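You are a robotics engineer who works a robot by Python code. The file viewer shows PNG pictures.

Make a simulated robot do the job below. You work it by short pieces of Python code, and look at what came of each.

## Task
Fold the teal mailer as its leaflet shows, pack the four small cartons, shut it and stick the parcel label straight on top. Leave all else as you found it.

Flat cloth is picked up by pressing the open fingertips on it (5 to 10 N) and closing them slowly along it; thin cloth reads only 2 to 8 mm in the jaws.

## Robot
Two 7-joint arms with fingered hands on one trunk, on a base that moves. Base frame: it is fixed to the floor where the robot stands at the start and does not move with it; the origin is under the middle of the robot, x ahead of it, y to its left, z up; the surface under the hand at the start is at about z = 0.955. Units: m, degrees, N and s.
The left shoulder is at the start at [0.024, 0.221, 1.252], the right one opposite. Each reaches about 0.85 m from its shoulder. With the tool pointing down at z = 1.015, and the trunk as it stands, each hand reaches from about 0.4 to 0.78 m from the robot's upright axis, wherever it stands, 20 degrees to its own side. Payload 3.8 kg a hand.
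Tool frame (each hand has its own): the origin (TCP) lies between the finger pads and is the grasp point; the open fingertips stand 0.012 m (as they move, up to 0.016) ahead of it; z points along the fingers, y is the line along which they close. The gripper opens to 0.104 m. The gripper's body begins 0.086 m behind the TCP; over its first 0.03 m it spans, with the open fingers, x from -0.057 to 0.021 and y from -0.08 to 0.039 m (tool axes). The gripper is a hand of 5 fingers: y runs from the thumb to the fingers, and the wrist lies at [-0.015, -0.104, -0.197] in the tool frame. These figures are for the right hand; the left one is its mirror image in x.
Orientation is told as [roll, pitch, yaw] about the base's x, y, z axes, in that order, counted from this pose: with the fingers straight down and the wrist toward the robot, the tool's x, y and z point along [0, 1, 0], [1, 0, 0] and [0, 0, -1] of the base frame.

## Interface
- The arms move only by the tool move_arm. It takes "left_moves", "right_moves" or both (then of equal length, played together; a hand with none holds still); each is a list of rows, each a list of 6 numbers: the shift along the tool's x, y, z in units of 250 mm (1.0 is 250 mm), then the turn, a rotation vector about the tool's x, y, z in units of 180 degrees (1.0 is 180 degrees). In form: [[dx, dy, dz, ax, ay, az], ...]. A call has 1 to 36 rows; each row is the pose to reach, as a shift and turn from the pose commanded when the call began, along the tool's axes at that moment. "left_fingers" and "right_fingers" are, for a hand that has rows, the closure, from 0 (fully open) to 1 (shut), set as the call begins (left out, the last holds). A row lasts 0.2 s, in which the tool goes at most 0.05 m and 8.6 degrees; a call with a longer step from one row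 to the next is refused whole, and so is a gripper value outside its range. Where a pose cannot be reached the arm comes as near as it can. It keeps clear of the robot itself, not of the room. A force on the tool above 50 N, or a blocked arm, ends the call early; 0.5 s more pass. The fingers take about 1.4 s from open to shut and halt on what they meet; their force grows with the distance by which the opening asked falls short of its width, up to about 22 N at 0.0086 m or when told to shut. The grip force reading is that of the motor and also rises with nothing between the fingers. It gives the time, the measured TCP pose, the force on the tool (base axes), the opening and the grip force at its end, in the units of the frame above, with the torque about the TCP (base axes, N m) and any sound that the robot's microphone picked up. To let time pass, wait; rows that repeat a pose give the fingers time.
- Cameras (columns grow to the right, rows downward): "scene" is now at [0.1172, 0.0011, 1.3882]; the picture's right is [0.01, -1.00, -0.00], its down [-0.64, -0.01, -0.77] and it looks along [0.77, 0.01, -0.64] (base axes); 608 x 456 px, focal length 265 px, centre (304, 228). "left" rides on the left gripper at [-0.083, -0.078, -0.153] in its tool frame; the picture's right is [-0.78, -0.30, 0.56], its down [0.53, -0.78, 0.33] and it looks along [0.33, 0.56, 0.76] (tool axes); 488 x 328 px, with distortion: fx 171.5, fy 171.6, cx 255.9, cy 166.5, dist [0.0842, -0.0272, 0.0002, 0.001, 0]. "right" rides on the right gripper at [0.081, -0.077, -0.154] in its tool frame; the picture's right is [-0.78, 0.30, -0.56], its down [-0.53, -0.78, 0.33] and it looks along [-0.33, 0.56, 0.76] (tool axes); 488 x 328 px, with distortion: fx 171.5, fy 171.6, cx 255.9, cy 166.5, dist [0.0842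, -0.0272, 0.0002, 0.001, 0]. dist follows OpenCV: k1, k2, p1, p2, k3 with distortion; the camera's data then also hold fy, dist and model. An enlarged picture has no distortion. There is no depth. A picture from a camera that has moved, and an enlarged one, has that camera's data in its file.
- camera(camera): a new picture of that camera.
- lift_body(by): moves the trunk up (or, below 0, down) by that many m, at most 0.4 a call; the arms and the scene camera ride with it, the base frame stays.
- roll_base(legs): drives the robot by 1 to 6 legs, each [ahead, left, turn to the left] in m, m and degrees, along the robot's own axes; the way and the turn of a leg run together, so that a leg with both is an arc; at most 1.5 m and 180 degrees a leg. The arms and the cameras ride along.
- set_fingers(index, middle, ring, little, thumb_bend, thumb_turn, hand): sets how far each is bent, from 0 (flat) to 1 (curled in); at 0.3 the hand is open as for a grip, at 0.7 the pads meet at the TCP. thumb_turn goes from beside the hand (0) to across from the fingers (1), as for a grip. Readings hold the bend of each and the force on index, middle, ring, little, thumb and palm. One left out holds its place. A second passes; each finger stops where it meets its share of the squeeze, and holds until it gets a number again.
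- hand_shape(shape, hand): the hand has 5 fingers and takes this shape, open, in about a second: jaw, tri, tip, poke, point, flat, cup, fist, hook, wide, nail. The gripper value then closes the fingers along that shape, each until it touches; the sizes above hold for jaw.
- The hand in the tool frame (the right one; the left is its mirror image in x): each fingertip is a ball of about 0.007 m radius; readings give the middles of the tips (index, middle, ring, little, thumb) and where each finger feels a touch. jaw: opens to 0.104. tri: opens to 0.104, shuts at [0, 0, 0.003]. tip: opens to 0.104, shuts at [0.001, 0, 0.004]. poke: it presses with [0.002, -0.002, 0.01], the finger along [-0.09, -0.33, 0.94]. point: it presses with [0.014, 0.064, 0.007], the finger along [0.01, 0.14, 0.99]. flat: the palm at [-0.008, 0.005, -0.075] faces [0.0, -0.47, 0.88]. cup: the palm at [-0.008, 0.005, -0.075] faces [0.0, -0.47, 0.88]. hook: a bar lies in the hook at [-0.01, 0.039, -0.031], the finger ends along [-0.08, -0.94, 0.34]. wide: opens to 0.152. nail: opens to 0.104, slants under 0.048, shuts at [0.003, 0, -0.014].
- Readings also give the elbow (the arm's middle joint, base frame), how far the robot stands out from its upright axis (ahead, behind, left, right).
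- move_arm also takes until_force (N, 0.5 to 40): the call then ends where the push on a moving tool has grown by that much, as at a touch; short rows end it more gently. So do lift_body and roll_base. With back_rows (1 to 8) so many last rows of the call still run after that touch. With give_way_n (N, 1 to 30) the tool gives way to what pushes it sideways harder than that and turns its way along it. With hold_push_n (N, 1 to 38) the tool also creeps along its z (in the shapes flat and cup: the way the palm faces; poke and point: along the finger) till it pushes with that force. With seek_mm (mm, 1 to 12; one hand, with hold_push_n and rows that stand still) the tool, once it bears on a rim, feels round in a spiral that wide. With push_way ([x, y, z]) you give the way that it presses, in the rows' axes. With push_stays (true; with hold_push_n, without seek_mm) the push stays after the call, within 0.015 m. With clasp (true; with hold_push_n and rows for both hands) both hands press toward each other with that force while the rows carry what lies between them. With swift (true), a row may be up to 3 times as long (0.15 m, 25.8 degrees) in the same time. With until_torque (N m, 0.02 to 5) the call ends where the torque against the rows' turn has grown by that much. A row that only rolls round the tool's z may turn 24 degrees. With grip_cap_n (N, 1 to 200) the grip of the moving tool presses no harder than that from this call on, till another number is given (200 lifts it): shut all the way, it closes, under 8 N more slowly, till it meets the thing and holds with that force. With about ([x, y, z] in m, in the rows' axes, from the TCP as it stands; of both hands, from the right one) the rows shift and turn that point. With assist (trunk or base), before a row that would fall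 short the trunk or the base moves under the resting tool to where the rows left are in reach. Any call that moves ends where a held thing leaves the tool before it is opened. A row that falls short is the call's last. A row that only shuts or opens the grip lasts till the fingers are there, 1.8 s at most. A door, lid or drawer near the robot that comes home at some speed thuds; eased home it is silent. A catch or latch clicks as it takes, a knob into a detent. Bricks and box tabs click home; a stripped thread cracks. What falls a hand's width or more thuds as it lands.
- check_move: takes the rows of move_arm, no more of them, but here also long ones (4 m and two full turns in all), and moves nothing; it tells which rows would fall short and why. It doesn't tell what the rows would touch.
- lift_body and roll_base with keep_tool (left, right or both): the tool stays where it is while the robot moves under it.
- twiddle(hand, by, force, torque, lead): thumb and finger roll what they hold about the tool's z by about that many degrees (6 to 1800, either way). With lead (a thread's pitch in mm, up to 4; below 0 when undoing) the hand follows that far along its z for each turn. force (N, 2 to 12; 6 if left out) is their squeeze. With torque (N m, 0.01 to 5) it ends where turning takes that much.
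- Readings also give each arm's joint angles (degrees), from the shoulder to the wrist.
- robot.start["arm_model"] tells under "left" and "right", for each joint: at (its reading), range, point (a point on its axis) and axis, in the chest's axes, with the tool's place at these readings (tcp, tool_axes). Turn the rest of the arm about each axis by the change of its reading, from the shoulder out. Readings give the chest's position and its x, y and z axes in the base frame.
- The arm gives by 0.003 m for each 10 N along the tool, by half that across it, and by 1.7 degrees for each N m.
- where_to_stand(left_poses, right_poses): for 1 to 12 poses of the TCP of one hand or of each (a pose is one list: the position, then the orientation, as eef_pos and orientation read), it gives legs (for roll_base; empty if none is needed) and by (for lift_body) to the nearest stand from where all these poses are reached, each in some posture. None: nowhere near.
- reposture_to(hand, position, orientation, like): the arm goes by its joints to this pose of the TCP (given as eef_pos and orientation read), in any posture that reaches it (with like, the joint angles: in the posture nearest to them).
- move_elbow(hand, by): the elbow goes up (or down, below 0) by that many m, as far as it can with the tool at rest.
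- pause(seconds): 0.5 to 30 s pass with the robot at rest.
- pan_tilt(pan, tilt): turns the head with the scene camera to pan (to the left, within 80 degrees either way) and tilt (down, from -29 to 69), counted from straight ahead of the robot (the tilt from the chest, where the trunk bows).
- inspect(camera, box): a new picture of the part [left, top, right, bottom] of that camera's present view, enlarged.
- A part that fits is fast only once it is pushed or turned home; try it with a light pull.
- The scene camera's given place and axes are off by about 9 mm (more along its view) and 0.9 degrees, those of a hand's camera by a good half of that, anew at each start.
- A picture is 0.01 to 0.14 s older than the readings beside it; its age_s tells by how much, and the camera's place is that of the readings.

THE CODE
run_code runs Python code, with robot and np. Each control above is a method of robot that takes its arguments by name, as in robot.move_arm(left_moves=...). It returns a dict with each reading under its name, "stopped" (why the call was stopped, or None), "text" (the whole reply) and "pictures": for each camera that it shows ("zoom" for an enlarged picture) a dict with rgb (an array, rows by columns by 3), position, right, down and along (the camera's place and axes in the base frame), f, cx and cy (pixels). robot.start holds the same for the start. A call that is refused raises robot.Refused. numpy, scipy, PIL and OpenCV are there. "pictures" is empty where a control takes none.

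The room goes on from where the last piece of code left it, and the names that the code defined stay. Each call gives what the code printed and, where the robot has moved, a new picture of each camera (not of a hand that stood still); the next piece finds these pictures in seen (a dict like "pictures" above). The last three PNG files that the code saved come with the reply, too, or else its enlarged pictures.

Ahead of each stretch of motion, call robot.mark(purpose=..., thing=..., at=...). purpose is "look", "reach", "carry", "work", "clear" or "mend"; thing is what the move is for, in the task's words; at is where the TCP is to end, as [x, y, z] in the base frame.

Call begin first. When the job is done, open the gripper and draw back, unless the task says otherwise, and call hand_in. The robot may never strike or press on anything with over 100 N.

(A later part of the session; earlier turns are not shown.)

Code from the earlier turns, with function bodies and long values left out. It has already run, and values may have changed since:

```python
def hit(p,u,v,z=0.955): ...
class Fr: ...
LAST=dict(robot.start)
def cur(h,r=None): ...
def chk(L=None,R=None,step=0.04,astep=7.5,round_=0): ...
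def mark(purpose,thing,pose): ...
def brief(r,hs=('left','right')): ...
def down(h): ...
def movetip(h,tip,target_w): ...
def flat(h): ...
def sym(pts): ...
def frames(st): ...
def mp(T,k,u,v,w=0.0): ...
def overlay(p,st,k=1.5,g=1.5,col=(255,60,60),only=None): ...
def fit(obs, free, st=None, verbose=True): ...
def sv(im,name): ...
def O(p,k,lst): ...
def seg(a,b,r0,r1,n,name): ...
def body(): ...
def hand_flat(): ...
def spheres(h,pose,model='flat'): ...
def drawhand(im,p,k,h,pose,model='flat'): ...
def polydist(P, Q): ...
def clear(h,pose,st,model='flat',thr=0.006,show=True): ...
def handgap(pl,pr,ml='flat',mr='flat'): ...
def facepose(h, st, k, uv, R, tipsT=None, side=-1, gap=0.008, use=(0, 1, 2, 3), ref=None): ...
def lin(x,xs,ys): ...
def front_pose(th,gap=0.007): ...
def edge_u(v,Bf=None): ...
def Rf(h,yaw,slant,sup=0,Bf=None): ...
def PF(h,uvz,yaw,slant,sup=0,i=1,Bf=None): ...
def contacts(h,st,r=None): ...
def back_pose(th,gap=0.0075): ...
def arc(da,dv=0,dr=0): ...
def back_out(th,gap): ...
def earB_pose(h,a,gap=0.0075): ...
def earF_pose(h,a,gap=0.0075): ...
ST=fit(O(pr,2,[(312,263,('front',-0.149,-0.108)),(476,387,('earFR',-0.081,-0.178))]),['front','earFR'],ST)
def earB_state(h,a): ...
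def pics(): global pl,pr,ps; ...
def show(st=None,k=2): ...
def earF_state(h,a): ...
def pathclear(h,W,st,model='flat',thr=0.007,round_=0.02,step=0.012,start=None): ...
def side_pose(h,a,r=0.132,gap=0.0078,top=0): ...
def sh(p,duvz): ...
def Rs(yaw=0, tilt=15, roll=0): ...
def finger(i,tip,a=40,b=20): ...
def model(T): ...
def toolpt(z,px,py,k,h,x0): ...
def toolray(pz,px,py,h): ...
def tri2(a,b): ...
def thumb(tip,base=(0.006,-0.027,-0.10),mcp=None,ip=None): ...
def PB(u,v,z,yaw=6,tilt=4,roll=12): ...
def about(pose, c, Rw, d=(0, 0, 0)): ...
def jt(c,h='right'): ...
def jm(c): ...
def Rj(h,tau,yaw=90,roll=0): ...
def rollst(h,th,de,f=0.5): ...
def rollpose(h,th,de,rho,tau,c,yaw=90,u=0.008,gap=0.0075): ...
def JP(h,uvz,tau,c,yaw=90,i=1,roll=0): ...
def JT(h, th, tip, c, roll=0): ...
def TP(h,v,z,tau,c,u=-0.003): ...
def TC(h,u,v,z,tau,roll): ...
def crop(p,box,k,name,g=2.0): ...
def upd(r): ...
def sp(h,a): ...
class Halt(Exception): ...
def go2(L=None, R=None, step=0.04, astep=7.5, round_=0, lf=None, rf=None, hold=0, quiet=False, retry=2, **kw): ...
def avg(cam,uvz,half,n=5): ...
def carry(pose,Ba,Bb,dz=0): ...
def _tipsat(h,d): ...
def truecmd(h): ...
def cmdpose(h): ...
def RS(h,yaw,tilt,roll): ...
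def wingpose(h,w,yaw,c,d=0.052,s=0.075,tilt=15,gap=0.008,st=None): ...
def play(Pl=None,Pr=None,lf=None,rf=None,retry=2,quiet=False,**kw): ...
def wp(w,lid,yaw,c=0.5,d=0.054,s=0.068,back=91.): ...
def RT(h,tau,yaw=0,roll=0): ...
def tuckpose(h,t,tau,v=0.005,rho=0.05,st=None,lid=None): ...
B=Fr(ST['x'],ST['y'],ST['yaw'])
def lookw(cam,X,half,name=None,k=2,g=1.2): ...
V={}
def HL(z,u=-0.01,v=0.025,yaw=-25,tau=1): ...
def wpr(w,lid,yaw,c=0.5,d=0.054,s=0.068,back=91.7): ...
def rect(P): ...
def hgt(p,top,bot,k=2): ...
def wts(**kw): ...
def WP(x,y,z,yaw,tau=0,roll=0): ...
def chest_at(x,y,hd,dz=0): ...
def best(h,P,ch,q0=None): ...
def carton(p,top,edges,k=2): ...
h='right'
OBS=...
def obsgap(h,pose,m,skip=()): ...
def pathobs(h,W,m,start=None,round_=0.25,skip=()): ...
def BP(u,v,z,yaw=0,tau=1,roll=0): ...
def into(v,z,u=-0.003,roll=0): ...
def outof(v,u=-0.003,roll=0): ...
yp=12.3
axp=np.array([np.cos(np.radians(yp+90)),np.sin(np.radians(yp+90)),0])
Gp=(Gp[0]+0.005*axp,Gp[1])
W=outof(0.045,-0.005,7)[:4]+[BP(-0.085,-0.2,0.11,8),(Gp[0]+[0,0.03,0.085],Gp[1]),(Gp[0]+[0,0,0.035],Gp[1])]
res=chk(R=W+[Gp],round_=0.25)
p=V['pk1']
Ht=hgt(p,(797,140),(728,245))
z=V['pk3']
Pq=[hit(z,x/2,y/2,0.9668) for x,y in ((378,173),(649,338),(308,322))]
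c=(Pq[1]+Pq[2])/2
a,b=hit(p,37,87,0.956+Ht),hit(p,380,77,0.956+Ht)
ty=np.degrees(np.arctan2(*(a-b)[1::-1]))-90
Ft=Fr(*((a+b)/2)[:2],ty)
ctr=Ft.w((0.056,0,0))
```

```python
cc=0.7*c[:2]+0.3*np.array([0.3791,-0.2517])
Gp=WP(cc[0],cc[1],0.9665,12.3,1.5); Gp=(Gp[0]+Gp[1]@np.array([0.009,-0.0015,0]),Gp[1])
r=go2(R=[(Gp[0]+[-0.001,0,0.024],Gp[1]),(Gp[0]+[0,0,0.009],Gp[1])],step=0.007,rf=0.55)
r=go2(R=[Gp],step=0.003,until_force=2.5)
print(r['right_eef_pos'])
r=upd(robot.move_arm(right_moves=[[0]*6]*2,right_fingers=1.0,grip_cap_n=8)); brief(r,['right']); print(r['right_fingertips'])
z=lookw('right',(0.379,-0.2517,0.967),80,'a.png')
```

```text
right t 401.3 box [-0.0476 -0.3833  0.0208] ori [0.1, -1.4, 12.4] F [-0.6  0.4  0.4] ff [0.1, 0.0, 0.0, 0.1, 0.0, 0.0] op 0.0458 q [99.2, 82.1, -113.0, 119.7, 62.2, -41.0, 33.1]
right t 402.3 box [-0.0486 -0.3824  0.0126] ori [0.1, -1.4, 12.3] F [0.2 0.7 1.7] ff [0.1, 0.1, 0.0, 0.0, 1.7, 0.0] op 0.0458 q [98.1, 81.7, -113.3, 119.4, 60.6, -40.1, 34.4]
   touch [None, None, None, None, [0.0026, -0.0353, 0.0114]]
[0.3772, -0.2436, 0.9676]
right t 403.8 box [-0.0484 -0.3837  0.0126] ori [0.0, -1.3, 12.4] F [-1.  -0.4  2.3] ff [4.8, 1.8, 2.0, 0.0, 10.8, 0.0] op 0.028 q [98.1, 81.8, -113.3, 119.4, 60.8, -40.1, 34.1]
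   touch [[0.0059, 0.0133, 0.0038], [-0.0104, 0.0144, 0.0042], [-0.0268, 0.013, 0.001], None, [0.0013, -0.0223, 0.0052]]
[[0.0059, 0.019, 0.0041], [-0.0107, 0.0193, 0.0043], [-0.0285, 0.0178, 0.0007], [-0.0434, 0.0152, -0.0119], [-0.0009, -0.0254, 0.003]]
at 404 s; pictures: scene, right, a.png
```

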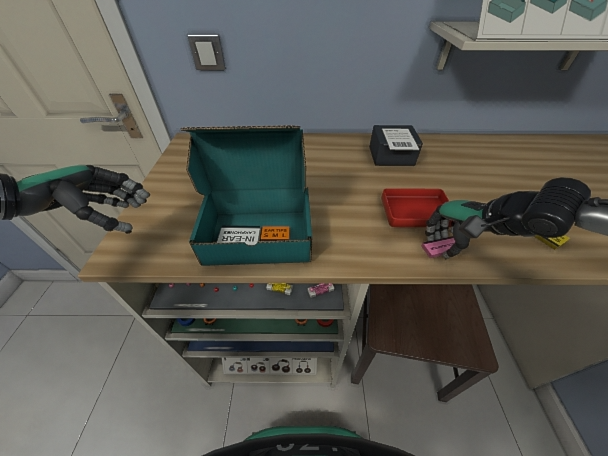

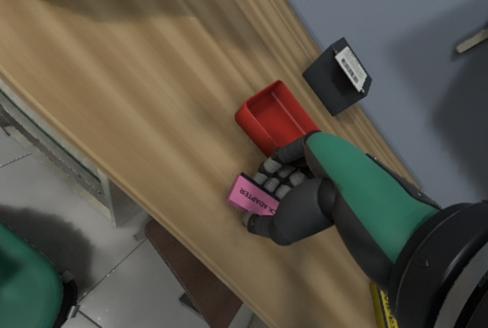

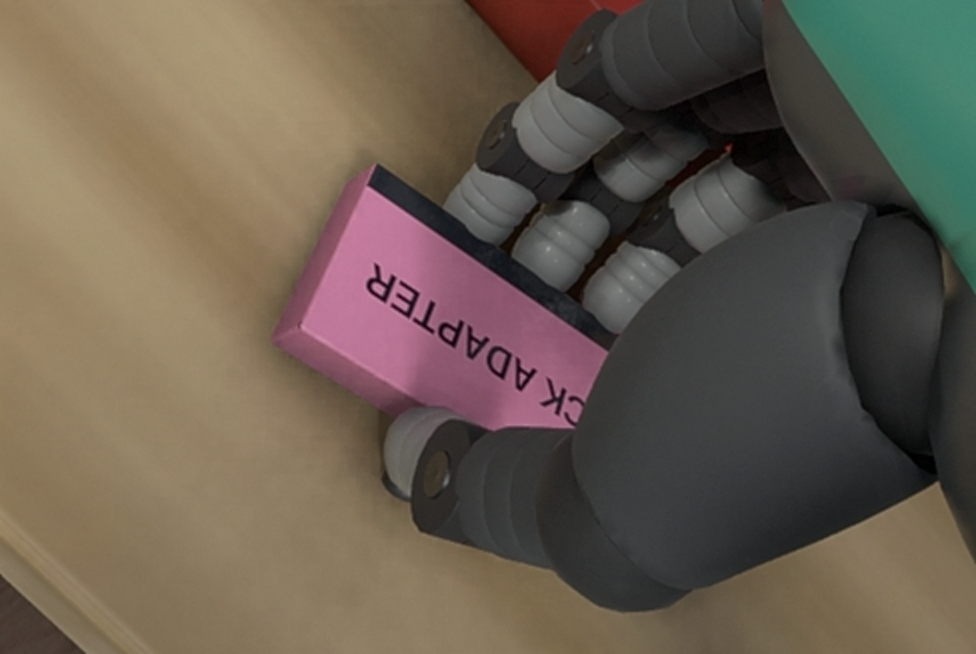

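```python
p0=cur(h); mG=model(np.array(LAST['right_fingertips']))
def into(v,z,u=-0.003,roll=0,tau=1):
    return [BP(-0.078,-0.2,0.108,6,tau,roll),BP(-0.085,-0.11,0.112,4,tau,roll),BP(-0.075,max(min(v,-0.01),-0.035),0.112,2,tau,roll),BP(u-0.008,v,0.097,0,tau,roll),BP(u,v,max(0.06,z+0.025),0,tau,roll),BP(u,v,z+0.008,0,tau,roll)]
W=[(p0[0]+[-0.004,0,0.022],p0[1]),(p0[0]+[-0.012,0.03,0.075],p0[1])]+into(0.048,0.033,-0.004,0,1.4)
pathclear(h,W,ST,mG,thr=0.008,round_=0.25,start=p0); print([handgap(cur('left'),w,jm(0.4),mG) for w in W[-3:]])
res=chk(R=W,round_=0.25)
if 'every row is in reach' in res['text']:
    mark('carry','pink carton',BP(-0.004,0.048,0.032))
    r=go2(R=W[:1],step=0.008,retry=0)
    if r['right_opening']>0.02:
        r=go2(R=W[1:],step=0.03,round_=0.25,retry=0)
        r=go2(R=[BP(-0.004,0.048,0.027,0,1.4)],step=0.003,retry=0,until_force=2.5)
    z2=lookw('left',(0.44,0.15,0.97),70,'c.png'); z4=lookw('scene',B.w((-0.008,0.0,0.015)),51,'b.png',2,1.3)
```

```text
[(0.068, 'cam', 'cam'), (0.064, 'thumb', 'cam'), (0.053, 'thumb', 'cam')]
14 rows: every row is in reach
right fingertips at the last pose, as now bent (base frame): [[0.458, 0.19, 0.992], [0.458, 0.173, 0.992], [0.456, 0.156, 0.996], [0.452, 0.142, 1.008], [0.413, 0.186, 0.992]]
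right t 404.8 box [-0.0515 -0.3829  0.034 ] ori [0.1, -1.2, 12.5] F [ 0.6  0.2 -0.1] ff [4.9, 2.3, 1.7, 0.0, 8.8, 0.0] op 0.028 q [99.6, 83.6, -111.4, 121.4, 63.5, -43.0, 32.2]
   touch [[0.0064, 0.0138, 0.0044], [-0.0115, 0.0142, 0.0037], [-0.0269, 0.0124, 0.0013], None, [-0.0003, -0.0209, 0.0029]]
right t 408.8 box [-0.0021  0.0478  0.0415] ori [0.0, -1.6, -2.4] F [ 0.1  0.8 -0.4] ff [4.7, 1.9, 1.5, 0.1, 8.2, 0.1] op 0.0278 q [94.4, -0.8, -102.9, 83.6, 53.6, -75.3, 91.9]
   touch [[0.0069, 0.0132, 0.004], [-0.0116, 0.0141, 0.0042], [-0.0277, 0.0142, 0.0004], None, [-0.0001, -0.0204, 0.0033]]
STOPPED: stopped in row 5 (right hand): the force on the tool changed by as much as was asked; the commanded pose now lies on the row's line, as far along as t
right t 410.4 box [-0.0051  0.0473  0.0318] ori [0.0, -1.6, -2.4] F [ 0.5 -0.3  1.4] ff [4.0, 2.6, 1.7, 0.0, 9.4, 0.0] op 0.0266 q [93.4, -0.7, -103.5, 84.0, 52.5, -75.0, 92.7]
   touch [[0.0064, 0.0147, 0.0037], [-0.0107, 0.0139, 0.004], [-0.0271, 0.0131, 0.0009], None, [0.0002, -0.0207, 0.0038]]
at 410 s; pictures: scene, right, c.png, b.png
```

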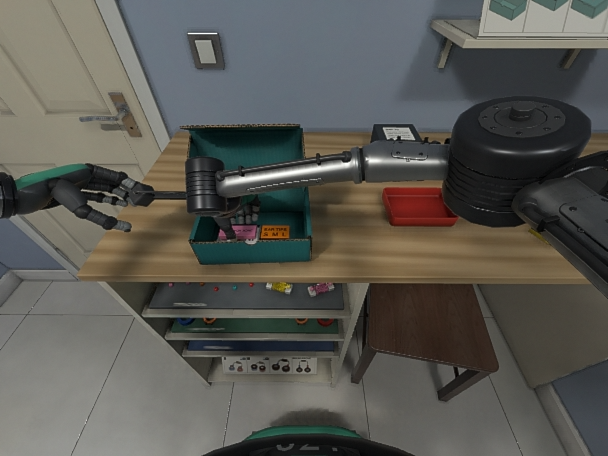

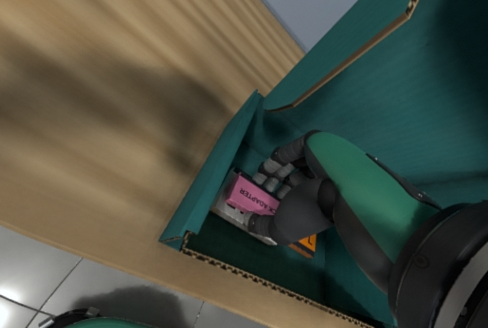

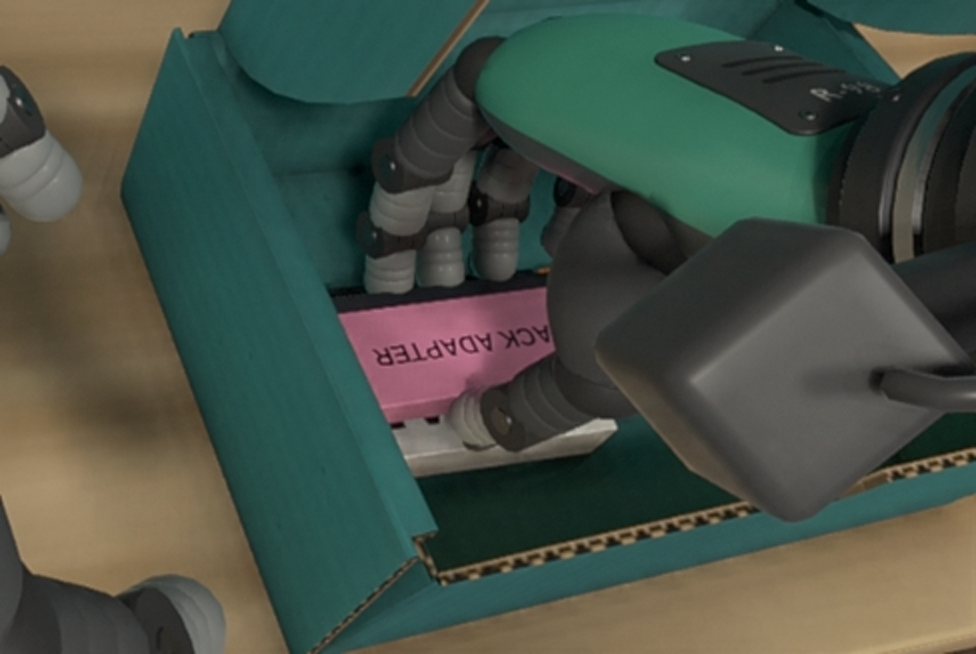

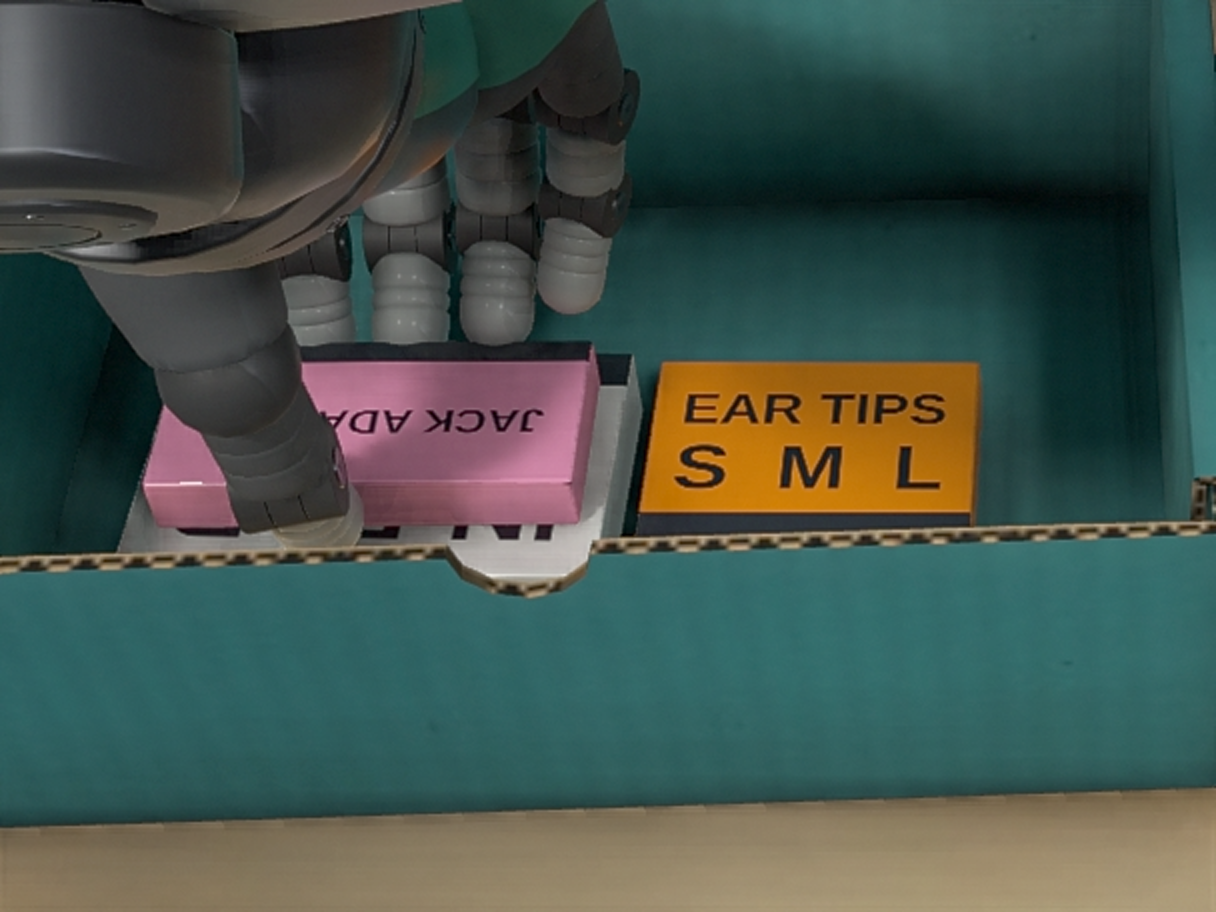

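```python
yy=-63.7; Gy=WP(0.3883,-0.5044,0.9675,yy,0.5)
W=into(0.048,0.033,-0.004)[:5][::-1]+[WP(0.375,-0.28,1.065,-25,1),(Gy[0]+[0,0.04,0.075],Gy[1]),(Gy[0]+[0,0,0.03],Gy[1])]
pathclear(h,W,ST,jm(0.4),thr=0.005,round_=0.25); pathobs(h,W+[Gy],jm(0.33))
res=chk(R=W+[Gy],round_=0.25)
if 'every row is in reach' in res['text']:
    mark('clear','pink carton',W[0])
    r=go2(R=[BP(-0.005,0.0473,0.0335,0,1.4)],rf=0.56,hold=1,quiet=True)
    r=go2(R=W[:2],step=0.025,round_=0.25,quiet=True)
    mark('reach','yellow carton',Gy)
    r=go2(R=W[2:],step=0.035,round_=0.25,rf=0.33)
    print(r['right_eef_pos'])
    V['ye3']=lookw('right',(0.3883,-0.5044,0.965),80,'a.png')
    z2=lookw('scene',B.w((-0.008,0.0,0.015)),55,'b.png',2,1.3)
```

```text
69 {}
21 rows: every row is in reach
right fingertips at the last pose, as now bent (base frame): [[0.405, -0.519, 0.962], [0.39, -0.526, 0.962], [0.375, -0.533, 0.966], [0.359, -0.537, 0.978], [0.38, -0.481, 0.963]]
right t 417.4 box [-0.0263 -0.6456  0.0434] ori [0.2, -0.3, -63.8] F [-0.4  0.2  0.1] ff [0.0, 0.0, 0.0, 0.0, 0.0, 0.0] op 0.0696 q [93.7, 80.4, -102.2, 92.7, 52.0, -70.4, 82.3]
[0.3896, -0.5074, 0.9984]
at 417 s; pictures: scene, right, a.png, b.png
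```

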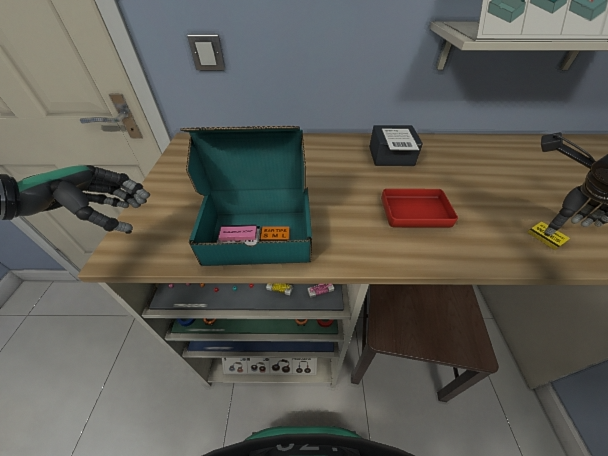

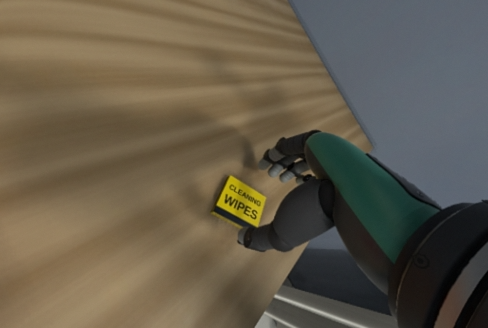

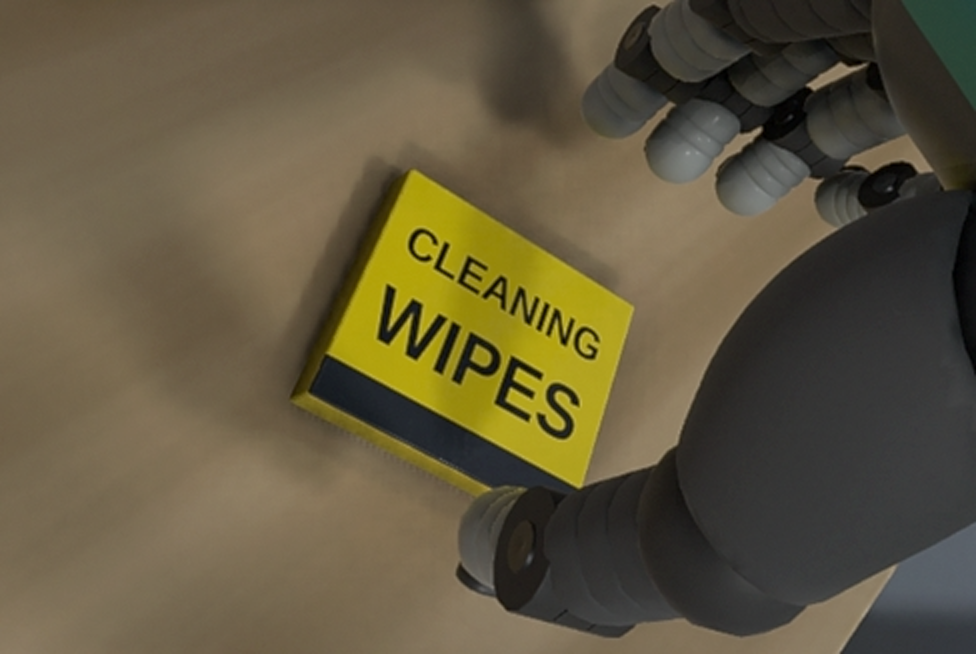

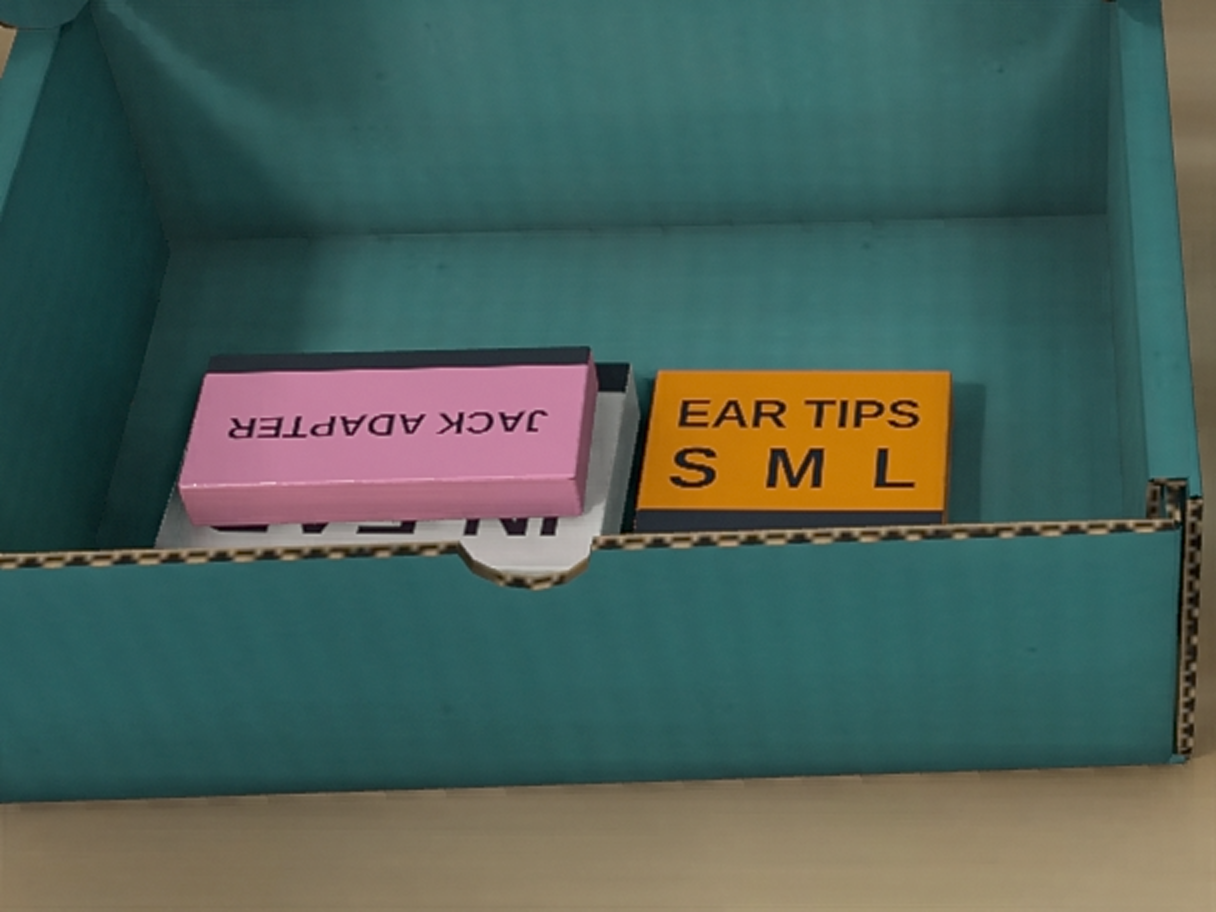

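```python
z=V['ye3']; Pq=[hit(z,x/2,y/2,0.965) for x,y in ((412,168),(634,309),(309,391))]; c=(Pq[1]+Pq[2])/2; print(np.round(Pq,4),'centre',c,hgt(z,(309,391),(292,401)))
cc=0.7*c[:2]+0.3*np.array([0.3883,-0.5044])
if np.linalg.norm(c[:2]-[0.3883,-0.5044])<0.01:
    Gy=WP(cc[0],cc[1],0.9665,yy,0.5); Gy=(Gy[0]+Gy[1]@np.array([0.003,0.002,0]),Gy[1])
    r=go2(R=[(Gy[0]+[0,0,0.008],Gy[1])],step=0.01,quiet=True)
    r=go2(R=[(Gy[0]+[0,0,-0.005],Gy[1])],step=0.003,until_force=3)
    print(r['right_eef_pos'])
    r=upd(robot.move_arm(right_moves=[[0]*6]*3,right_fingers=1.0,grip_cap_n=7)); brief(r,['right']); print(r['right_fingertips'])
    z=lookw('right',(0.3883,-0.5044,0.965),80,'a.png')
```

```text
[[ 0.4241 -0.5126  0.965 ]
 [ 0.3707 -0.5382  0.965 ]
 [ 0.4025 -0.469   0.965 ]] centre [ 0.3866 -0.5036  0.965 ] 0.008883527707634342
STOPPED: stopped in row 4 (right hand): the force on the tool changed by as much as was asked; the commanded pose now lies on the row's line, as far along as t
right t 419.9 box [-0.0248 -0.6409  0.0123] ori [0.0, -0.7, -63.8] F [-0.1  0.4  0.1] ff [0.0, 0.1, 0.0, 0.0, 0.5, 0.0] op 0.0697 q [90.2, 78.8, -103.3, 91.7, 49.8, -67.5, 86.0]
   touch [None, None, None, None, [0.0047, -0.0476, 0.0103]]
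[0.3913, -0.5028, 0.9673]
right t 421.8 box [-0.0249 -0.6409  0.0127] ori [-0.3, -0.8, -63.8] F [-0.1 -0.2  1.5] ff [3.9, 1.4, 1.9, 0.0, 8.1, 0.0] op 0.0442 q [90.2, 78.8, -103.3, 91.8, 49.7, -67.5, 86.0]
   touch [[0.0059, 0.0203, 0.0035], [-0.0111, 0.0201, 0.0038], [-0.027, 0.0199, 0.0028], None, [0.0012, -0.0301, 0.0043]]
[[0.0065, 0.0264, 0.0038], [-0.0109, 0.0263, 0.004], [-0.0275, 0.0258, 0.0008], [-0.0437, 0.0429, -0.0125], [0.0017, -0.0342, 0.0029]]
at 422 s; pictures: scene, right, a.png
```

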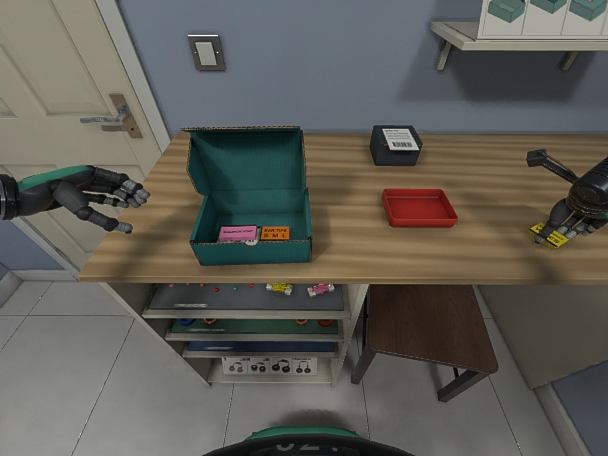

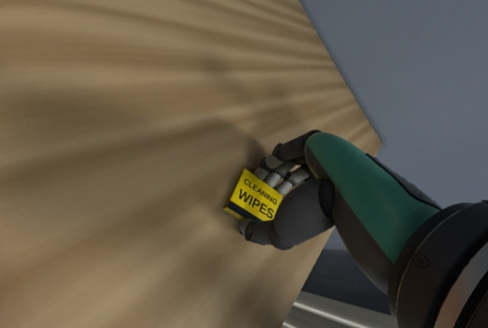

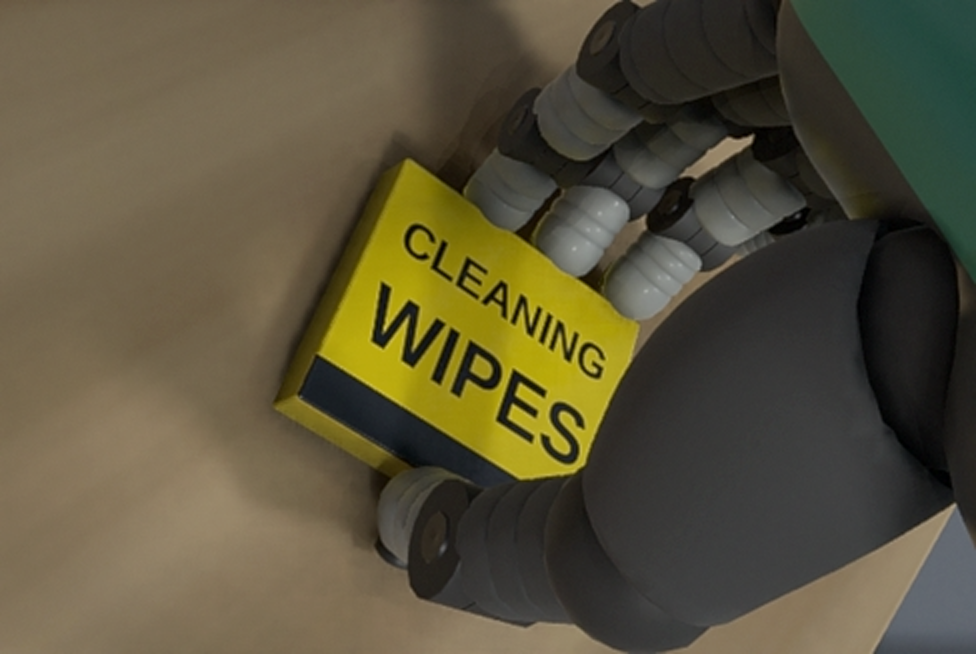

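```python
p0=cur(h); mG=model(np.array(LAST['right_fingertips']))
W=[(p0[0]+[0,0,0.02],p0[1]),(p0[0]+[-0.005,0.045,0.075],p0[1]),WP(0.375,-0.28,1.065,-25,0.8)]+into(-0.037,0.028,-0.004,0,0.8)
pathclear(h,W,ST,mG,thr=0.008,round_=0.25,start=p0)
res=chk(R=W,round_=0.25)
if 'every row is in reach' in res['text']:
    mark('carry','yellow carton',BP(-0.004,-0.037,0.028))
    r=go2(R=W[:1],step=0.006,retry=0)
    z=lookw('right',(0.3883,-0.5044,0.975),80,'a.png')
    if r['right_opening']>0.04 and r['right_finger forces'][4]>4:
        r=go2(R=W[1:],step=0.028,round_=0.25,retry=0)
        r=go2(R=[BP(-0.004,-0.037,0.022,0,0.8)],step=0.003,retry=0,until_force=2.5)
    z2=lookw('left',(0.44,0.12,0.97),70,'c.png'); z4=lookw('scene',B.w((-0.008,0.0,0.015)),51,'b.png',2,1.3)
```

```text
59 [-0.009 -0.037  0.083] {'wingR/palm': 8}
60 [-0.007 -0.037  0.072] {'wingR/palm': 8}
61 [-0.005 -0.037  0.06 ] {'wingR/palm': 8}
62 [-0.004 -0.037  0.048] {'wingR/palm': 8}
63 [-0.004 -0.037  0.036] {'wingR/palm': 8}
20 rows: every row is in reach
right fingertips at the last pose, as now bent (base frame): [[0.458, 0.106, 0.99], [0.457, 0.089, 0.99], [0.456, 0.072, 0.993], [0.473, 0.056, 1.007], [0.398, 0.103, 0.99]]
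right t 423.0 box [-0.0258 -0.6402  0.0324] ori [-0.2, -0.8, -63.8] F [-0.5  0.1  0.1] ff [3.9, 1.6, 0.9, 0.0, 6.1, 0.1] op 0.0446 q [91.6, 79.9, -101.5, 93.1, 50.5, -70.0, 84.1]
   touch [[0.0059, 0.0212, 0.0037], [-0.0105, 0.0209, 0.0038], [-0.0277, 0.0202, 0.0054], None, [0.0001, -0.0287, 0.0029]]
right t 428.9 box [-0.0074 -0.0377  0.0396] ori [0.4, -0.7, -1.8] F [0.3 0.2 0. ] ff [3.7, 2.3, 0.5, 0.0, 6.4, 0.0] op 0.0448 q [90.2, 16.9, -99.0, 99.4, 48.0, -76.8, 88.6]
   touch [[0.0058, 0.0216, 0.0038], [-0.0104, 0.0205, 0.0039], [-0.0274, 0.0209, 0.0047], None, [-0.0012, -0.0296, 0.0027]]
STOPPED: stopped in row 6 (right hand): the force on the tool changed by as much as was asked; the commanded pose now lies on the row's line, as far along as t
right t 430.7 box [-0.0043 -0.0375  0.0285] ori [-0.2, -0.8, -2.4] F [-0.   0.6  1.3] ff [3.9, 2.4, 0.5, 0.1, 6.6, 0.0] op 0.0451 q [90.2, 15.8, -100.5, 97.9, 47.7, -76.2, 89.3]
   touch [[0.0056, 0.0225, 0.004], [-0.0115, 0.0205, 0.0034], [-0.0261, 0.02, 0.0042], None, [0.0, -0.0274, 0.0032]]
at 431 s; pictures: scene, right, a.png, c.png, b.png
```

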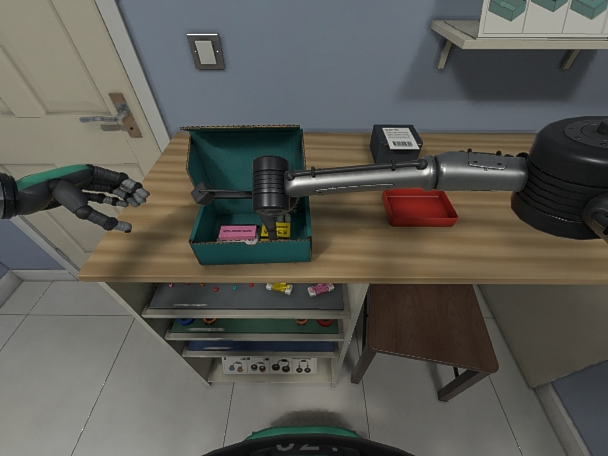

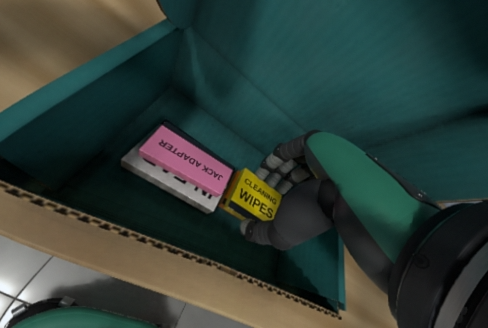

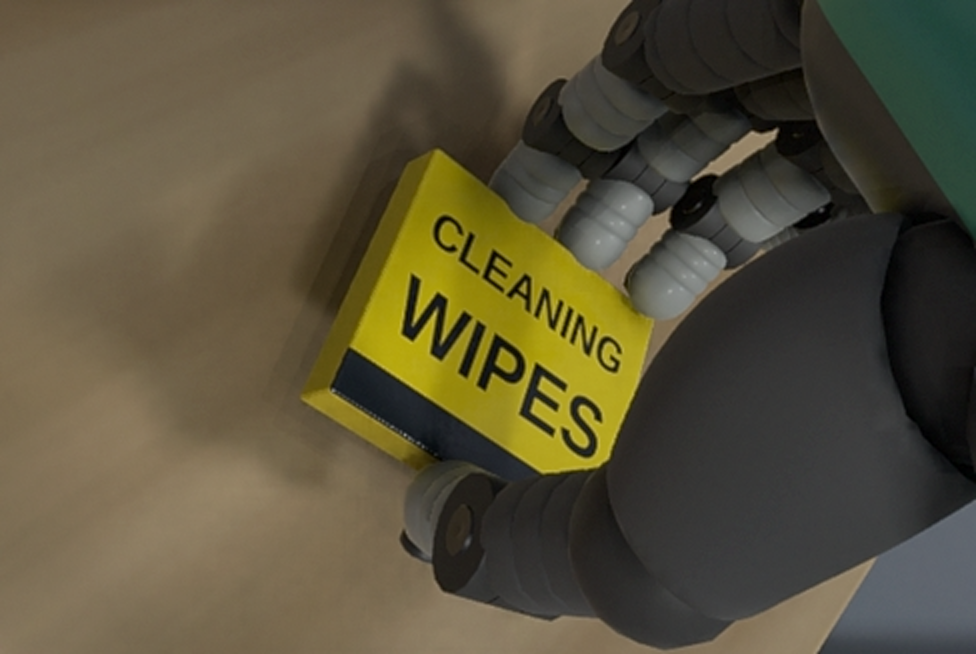

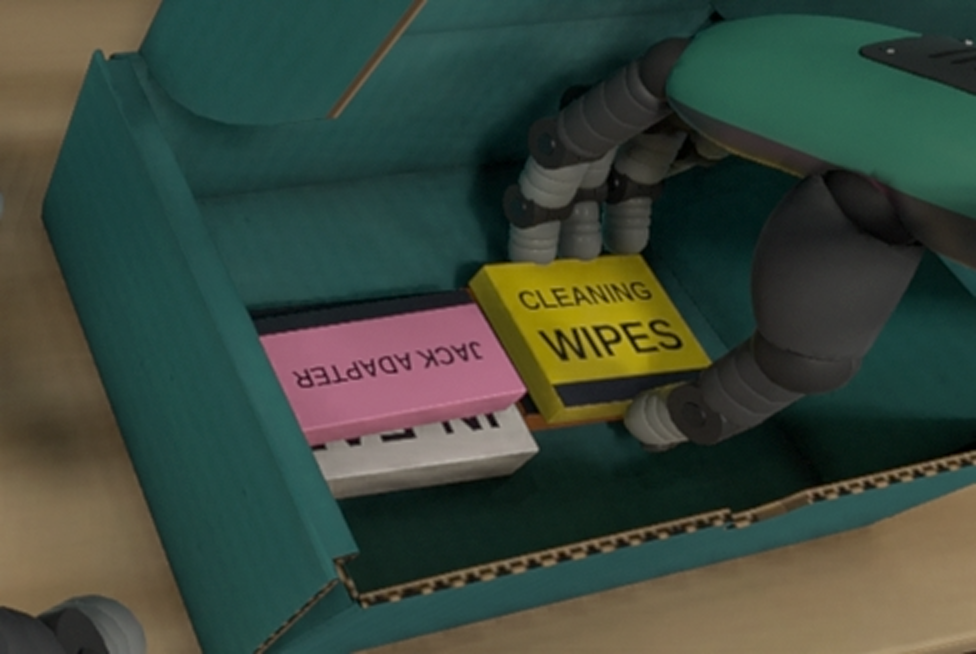

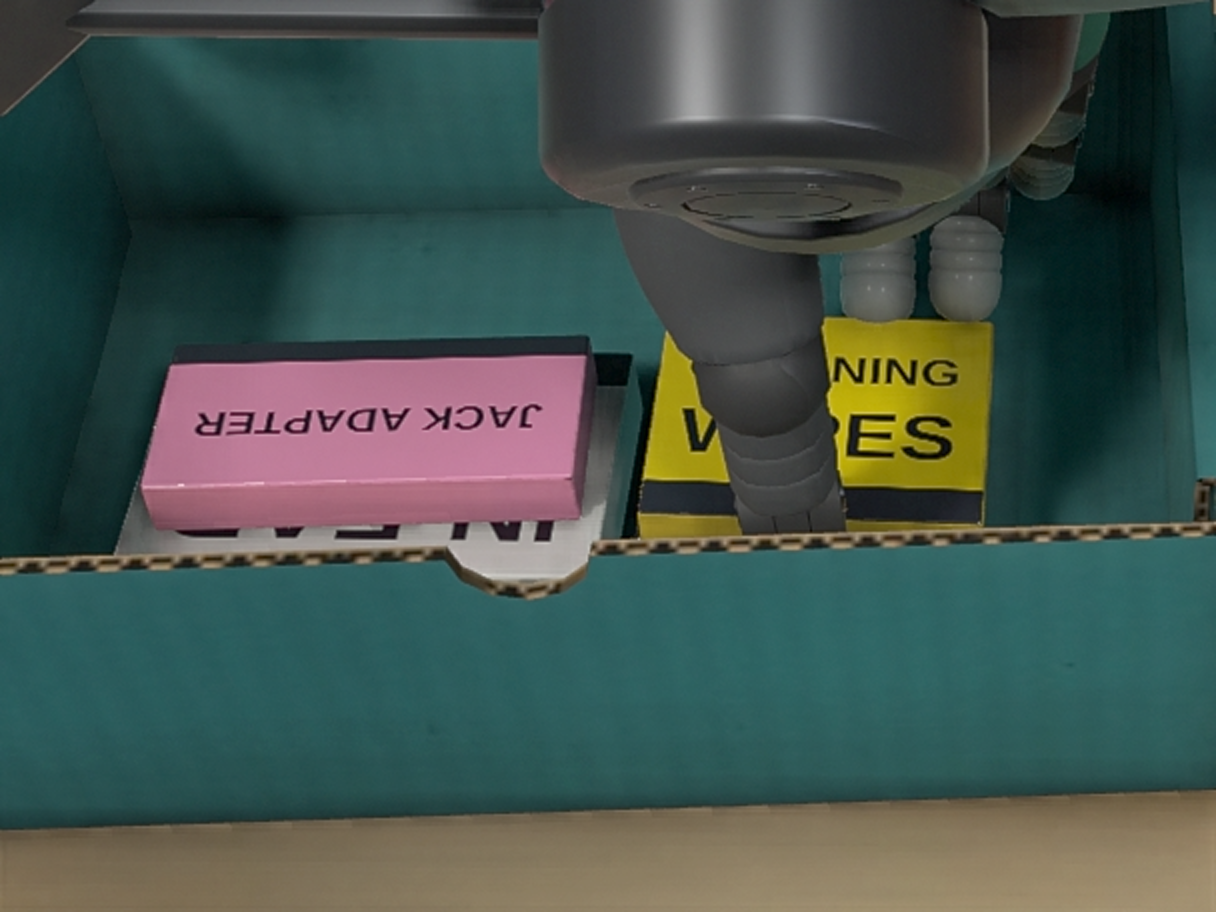

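```python
import inspect as _i
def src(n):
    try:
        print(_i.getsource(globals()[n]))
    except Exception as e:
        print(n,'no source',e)
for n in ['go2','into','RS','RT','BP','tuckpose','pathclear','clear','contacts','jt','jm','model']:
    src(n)
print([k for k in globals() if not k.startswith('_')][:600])
```

```text
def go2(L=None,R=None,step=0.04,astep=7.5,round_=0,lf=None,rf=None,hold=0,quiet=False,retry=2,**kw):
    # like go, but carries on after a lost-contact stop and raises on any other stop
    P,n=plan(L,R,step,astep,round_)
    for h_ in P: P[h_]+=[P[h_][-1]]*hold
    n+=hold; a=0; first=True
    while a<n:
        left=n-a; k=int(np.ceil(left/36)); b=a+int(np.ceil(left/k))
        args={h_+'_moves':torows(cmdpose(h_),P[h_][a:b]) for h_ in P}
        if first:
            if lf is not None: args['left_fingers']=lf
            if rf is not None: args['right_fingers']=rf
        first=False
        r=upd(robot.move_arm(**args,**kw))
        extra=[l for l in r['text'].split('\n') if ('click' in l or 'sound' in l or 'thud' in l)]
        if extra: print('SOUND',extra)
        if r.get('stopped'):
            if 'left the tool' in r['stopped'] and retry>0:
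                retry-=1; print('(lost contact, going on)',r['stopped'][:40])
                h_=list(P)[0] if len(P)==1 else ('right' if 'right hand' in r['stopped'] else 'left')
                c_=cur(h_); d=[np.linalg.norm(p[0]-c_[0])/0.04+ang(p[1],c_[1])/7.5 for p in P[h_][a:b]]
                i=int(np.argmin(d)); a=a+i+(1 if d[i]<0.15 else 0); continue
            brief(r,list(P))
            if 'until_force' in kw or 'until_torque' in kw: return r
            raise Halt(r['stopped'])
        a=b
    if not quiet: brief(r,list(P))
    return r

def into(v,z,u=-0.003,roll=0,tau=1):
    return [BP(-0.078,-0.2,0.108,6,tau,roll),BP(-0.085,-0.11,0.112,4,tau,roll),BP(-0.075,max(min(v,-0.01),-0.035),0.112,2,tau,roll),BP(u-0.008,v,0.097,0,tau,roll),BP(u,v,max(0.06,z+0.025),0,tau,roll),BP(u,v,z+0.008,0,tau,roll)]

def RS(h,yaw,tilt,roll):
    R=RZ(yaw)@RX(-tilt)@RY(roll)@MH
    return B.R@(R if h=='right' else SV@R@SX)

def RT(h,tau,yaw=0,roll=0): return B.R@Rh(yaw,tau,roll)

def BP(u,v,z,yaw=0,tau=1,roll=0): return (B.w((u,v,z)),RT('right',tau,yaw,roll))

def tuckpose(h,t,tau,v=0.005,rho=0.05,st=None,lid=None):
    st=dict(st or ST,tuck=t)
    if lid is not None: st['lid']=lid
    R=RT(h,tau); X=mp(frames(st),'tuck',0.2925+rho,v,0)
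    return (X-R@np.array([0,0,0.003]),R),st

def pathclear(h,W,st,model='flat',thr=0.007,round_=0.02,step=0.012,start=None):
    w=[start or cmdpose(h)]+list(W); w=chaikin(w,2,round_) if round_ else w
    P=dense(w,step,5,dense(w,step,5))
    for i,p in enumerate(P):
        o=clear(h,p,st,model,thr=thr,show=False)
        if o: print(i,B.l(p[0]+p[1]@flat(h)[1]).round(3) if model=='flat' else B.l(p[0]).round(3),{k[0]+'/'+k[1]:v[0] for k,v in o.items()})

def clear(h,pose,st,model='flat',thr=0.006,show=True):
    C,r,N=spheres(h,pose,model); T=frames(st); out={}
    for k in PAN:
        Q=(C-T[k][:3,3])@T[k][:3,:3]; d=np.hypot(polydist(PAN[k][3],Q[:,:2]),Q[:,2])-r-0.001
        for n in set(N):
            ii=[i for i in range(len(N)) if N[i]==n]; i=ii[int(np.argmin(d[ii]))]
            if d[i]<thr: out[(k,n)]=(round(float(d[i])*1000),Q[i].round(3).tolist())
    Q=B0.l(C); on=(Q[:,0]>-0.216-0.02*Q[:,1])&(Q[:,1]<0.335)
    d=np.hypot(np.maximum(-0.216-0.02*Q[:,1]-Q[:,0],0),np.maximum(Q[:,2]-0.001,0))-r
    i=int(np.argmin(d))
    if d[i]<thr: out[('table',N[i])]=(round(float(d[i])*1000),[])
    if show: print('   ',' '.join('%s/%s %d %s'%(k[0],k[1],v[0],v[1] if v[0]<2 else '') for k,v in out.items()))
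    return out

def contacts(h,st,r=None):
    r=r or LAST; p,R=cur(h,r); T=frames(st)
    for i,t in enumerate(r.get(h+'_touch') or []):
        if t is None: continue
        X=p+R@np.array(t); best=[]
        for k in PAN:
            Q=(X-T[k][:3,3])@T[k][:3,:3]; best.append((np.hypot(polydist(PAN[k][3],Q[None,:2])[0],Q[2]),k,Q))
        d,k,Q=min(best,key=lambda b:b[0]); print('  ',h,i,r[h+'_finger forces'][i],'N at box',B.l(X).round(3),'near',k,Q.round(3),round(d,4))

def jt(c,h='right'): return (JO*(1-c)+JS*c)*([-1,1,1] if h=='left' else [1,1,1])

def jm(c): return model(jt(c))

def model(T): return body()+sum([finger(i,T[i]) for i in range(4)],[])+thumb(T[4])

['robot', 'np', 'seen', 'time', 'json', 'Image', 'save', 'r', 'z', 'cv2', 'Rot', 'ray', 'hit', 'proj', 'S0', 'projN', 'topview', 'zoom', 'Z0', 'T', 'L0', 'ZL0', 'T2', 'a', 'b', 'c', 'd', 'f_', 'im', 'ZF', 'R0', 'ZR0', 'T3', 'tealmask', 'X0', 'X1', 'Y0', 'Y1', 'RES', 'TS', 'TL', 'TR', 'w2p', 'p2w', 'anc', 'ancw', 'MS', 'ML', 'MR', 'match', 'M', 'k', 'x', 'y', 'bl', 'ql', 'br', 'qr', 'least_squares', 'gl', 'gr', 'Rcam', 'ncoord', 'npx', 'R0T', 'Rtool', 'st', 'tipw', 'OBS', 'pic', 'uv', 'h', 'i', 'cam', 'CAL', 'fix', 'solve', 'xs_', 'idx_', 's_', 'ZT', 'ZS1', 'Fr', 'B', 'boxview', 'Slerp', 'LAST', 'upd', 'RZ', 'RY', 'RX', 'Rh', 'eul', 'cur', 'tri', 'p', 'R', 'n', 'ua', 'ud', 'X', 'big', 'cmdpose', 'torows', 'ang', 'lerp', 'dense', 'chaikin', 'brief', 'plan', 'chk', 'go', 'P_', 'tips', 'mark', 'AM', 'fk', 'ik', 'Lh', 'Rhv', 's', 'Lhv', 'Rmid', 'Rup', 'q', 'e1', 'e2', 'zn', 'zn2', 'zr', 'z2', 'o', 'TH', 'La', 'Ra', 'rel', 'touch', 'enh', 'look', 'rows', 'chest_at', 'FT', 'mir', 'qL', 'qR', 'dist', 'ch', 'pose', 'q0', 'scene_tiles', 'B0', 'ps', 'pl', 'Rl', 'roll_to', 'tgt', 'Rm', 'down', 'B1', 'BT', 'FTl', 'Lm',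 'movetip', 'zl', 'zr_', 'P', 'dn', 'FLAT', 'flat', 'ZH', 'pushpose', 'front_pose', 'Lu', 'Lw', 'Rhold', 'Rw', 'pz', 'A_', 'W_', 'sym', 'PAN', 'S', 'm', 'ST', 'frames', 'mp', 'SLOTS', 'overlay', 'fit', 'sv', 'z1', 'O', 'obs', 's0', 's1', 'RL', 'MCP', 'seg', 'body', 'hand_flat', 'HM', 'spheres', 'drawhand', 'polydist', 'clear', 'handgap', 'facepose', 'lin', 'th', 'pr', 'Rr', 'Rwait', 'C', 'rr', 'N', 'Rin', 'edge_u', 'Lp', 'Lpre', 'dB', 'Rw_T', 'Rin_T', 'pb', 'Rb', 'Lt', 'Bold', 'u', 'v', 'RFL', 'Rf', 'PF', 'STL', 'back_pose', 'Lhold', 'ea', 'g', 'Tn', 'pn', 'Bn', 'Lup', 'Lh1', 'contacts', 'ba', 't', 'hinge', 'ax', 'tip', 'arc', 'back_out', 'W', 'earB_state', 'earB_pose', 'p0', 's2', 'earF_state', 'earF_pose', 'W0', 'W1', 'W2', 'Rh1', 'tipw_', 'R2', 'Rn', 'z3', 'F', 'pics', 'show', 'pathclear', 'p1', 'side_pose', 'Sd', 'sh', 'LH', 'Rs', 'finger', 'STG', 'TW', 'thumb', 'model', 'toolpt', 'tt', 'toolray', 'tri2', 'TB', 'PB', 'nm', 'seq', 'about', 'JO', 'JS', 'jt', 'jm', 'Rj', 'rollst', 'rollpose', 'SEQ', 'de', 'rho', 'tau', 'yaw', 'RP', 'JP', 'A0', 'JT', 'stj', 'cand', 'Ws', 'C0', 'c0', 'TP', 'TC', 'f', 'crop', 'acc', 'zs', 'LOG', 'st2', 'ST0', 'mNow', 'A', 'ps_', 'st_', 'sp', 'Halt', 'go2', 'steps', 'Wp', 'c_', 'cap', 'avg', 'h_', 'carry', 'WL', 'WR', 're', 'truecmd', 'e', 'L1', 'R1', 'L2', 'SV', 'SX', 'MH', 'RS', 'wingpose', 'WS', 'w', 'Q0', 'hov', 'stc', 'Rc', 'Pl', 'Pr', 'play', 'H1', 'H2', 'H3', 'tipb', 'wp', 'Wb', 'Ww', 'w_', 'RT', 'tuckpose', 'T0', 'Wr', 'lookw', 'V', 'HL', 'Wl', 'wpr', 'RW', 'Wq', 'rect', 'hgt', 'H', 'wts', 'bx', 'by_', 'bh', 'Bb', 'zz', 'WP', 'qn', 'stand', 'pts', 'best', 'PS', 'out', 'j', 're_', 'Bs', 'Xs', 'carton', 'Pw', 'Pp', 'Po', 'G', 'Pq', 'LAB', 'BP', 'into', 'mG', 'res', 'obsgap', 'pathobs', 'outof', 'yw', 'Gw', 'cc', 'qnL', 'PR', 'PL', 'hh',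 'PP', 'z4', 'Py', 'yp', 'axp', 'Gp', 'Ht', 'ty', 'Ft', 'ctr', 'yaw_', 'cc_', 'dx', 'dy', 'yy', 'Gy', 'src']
at 431 s; pictures: none, as the robot has not moved
```

```python
r=pics()
print(type(r))
show(ST)
```

```text
<class 'NoneType'>
at 431 s; pictures: a.png, b.png, c.png
```

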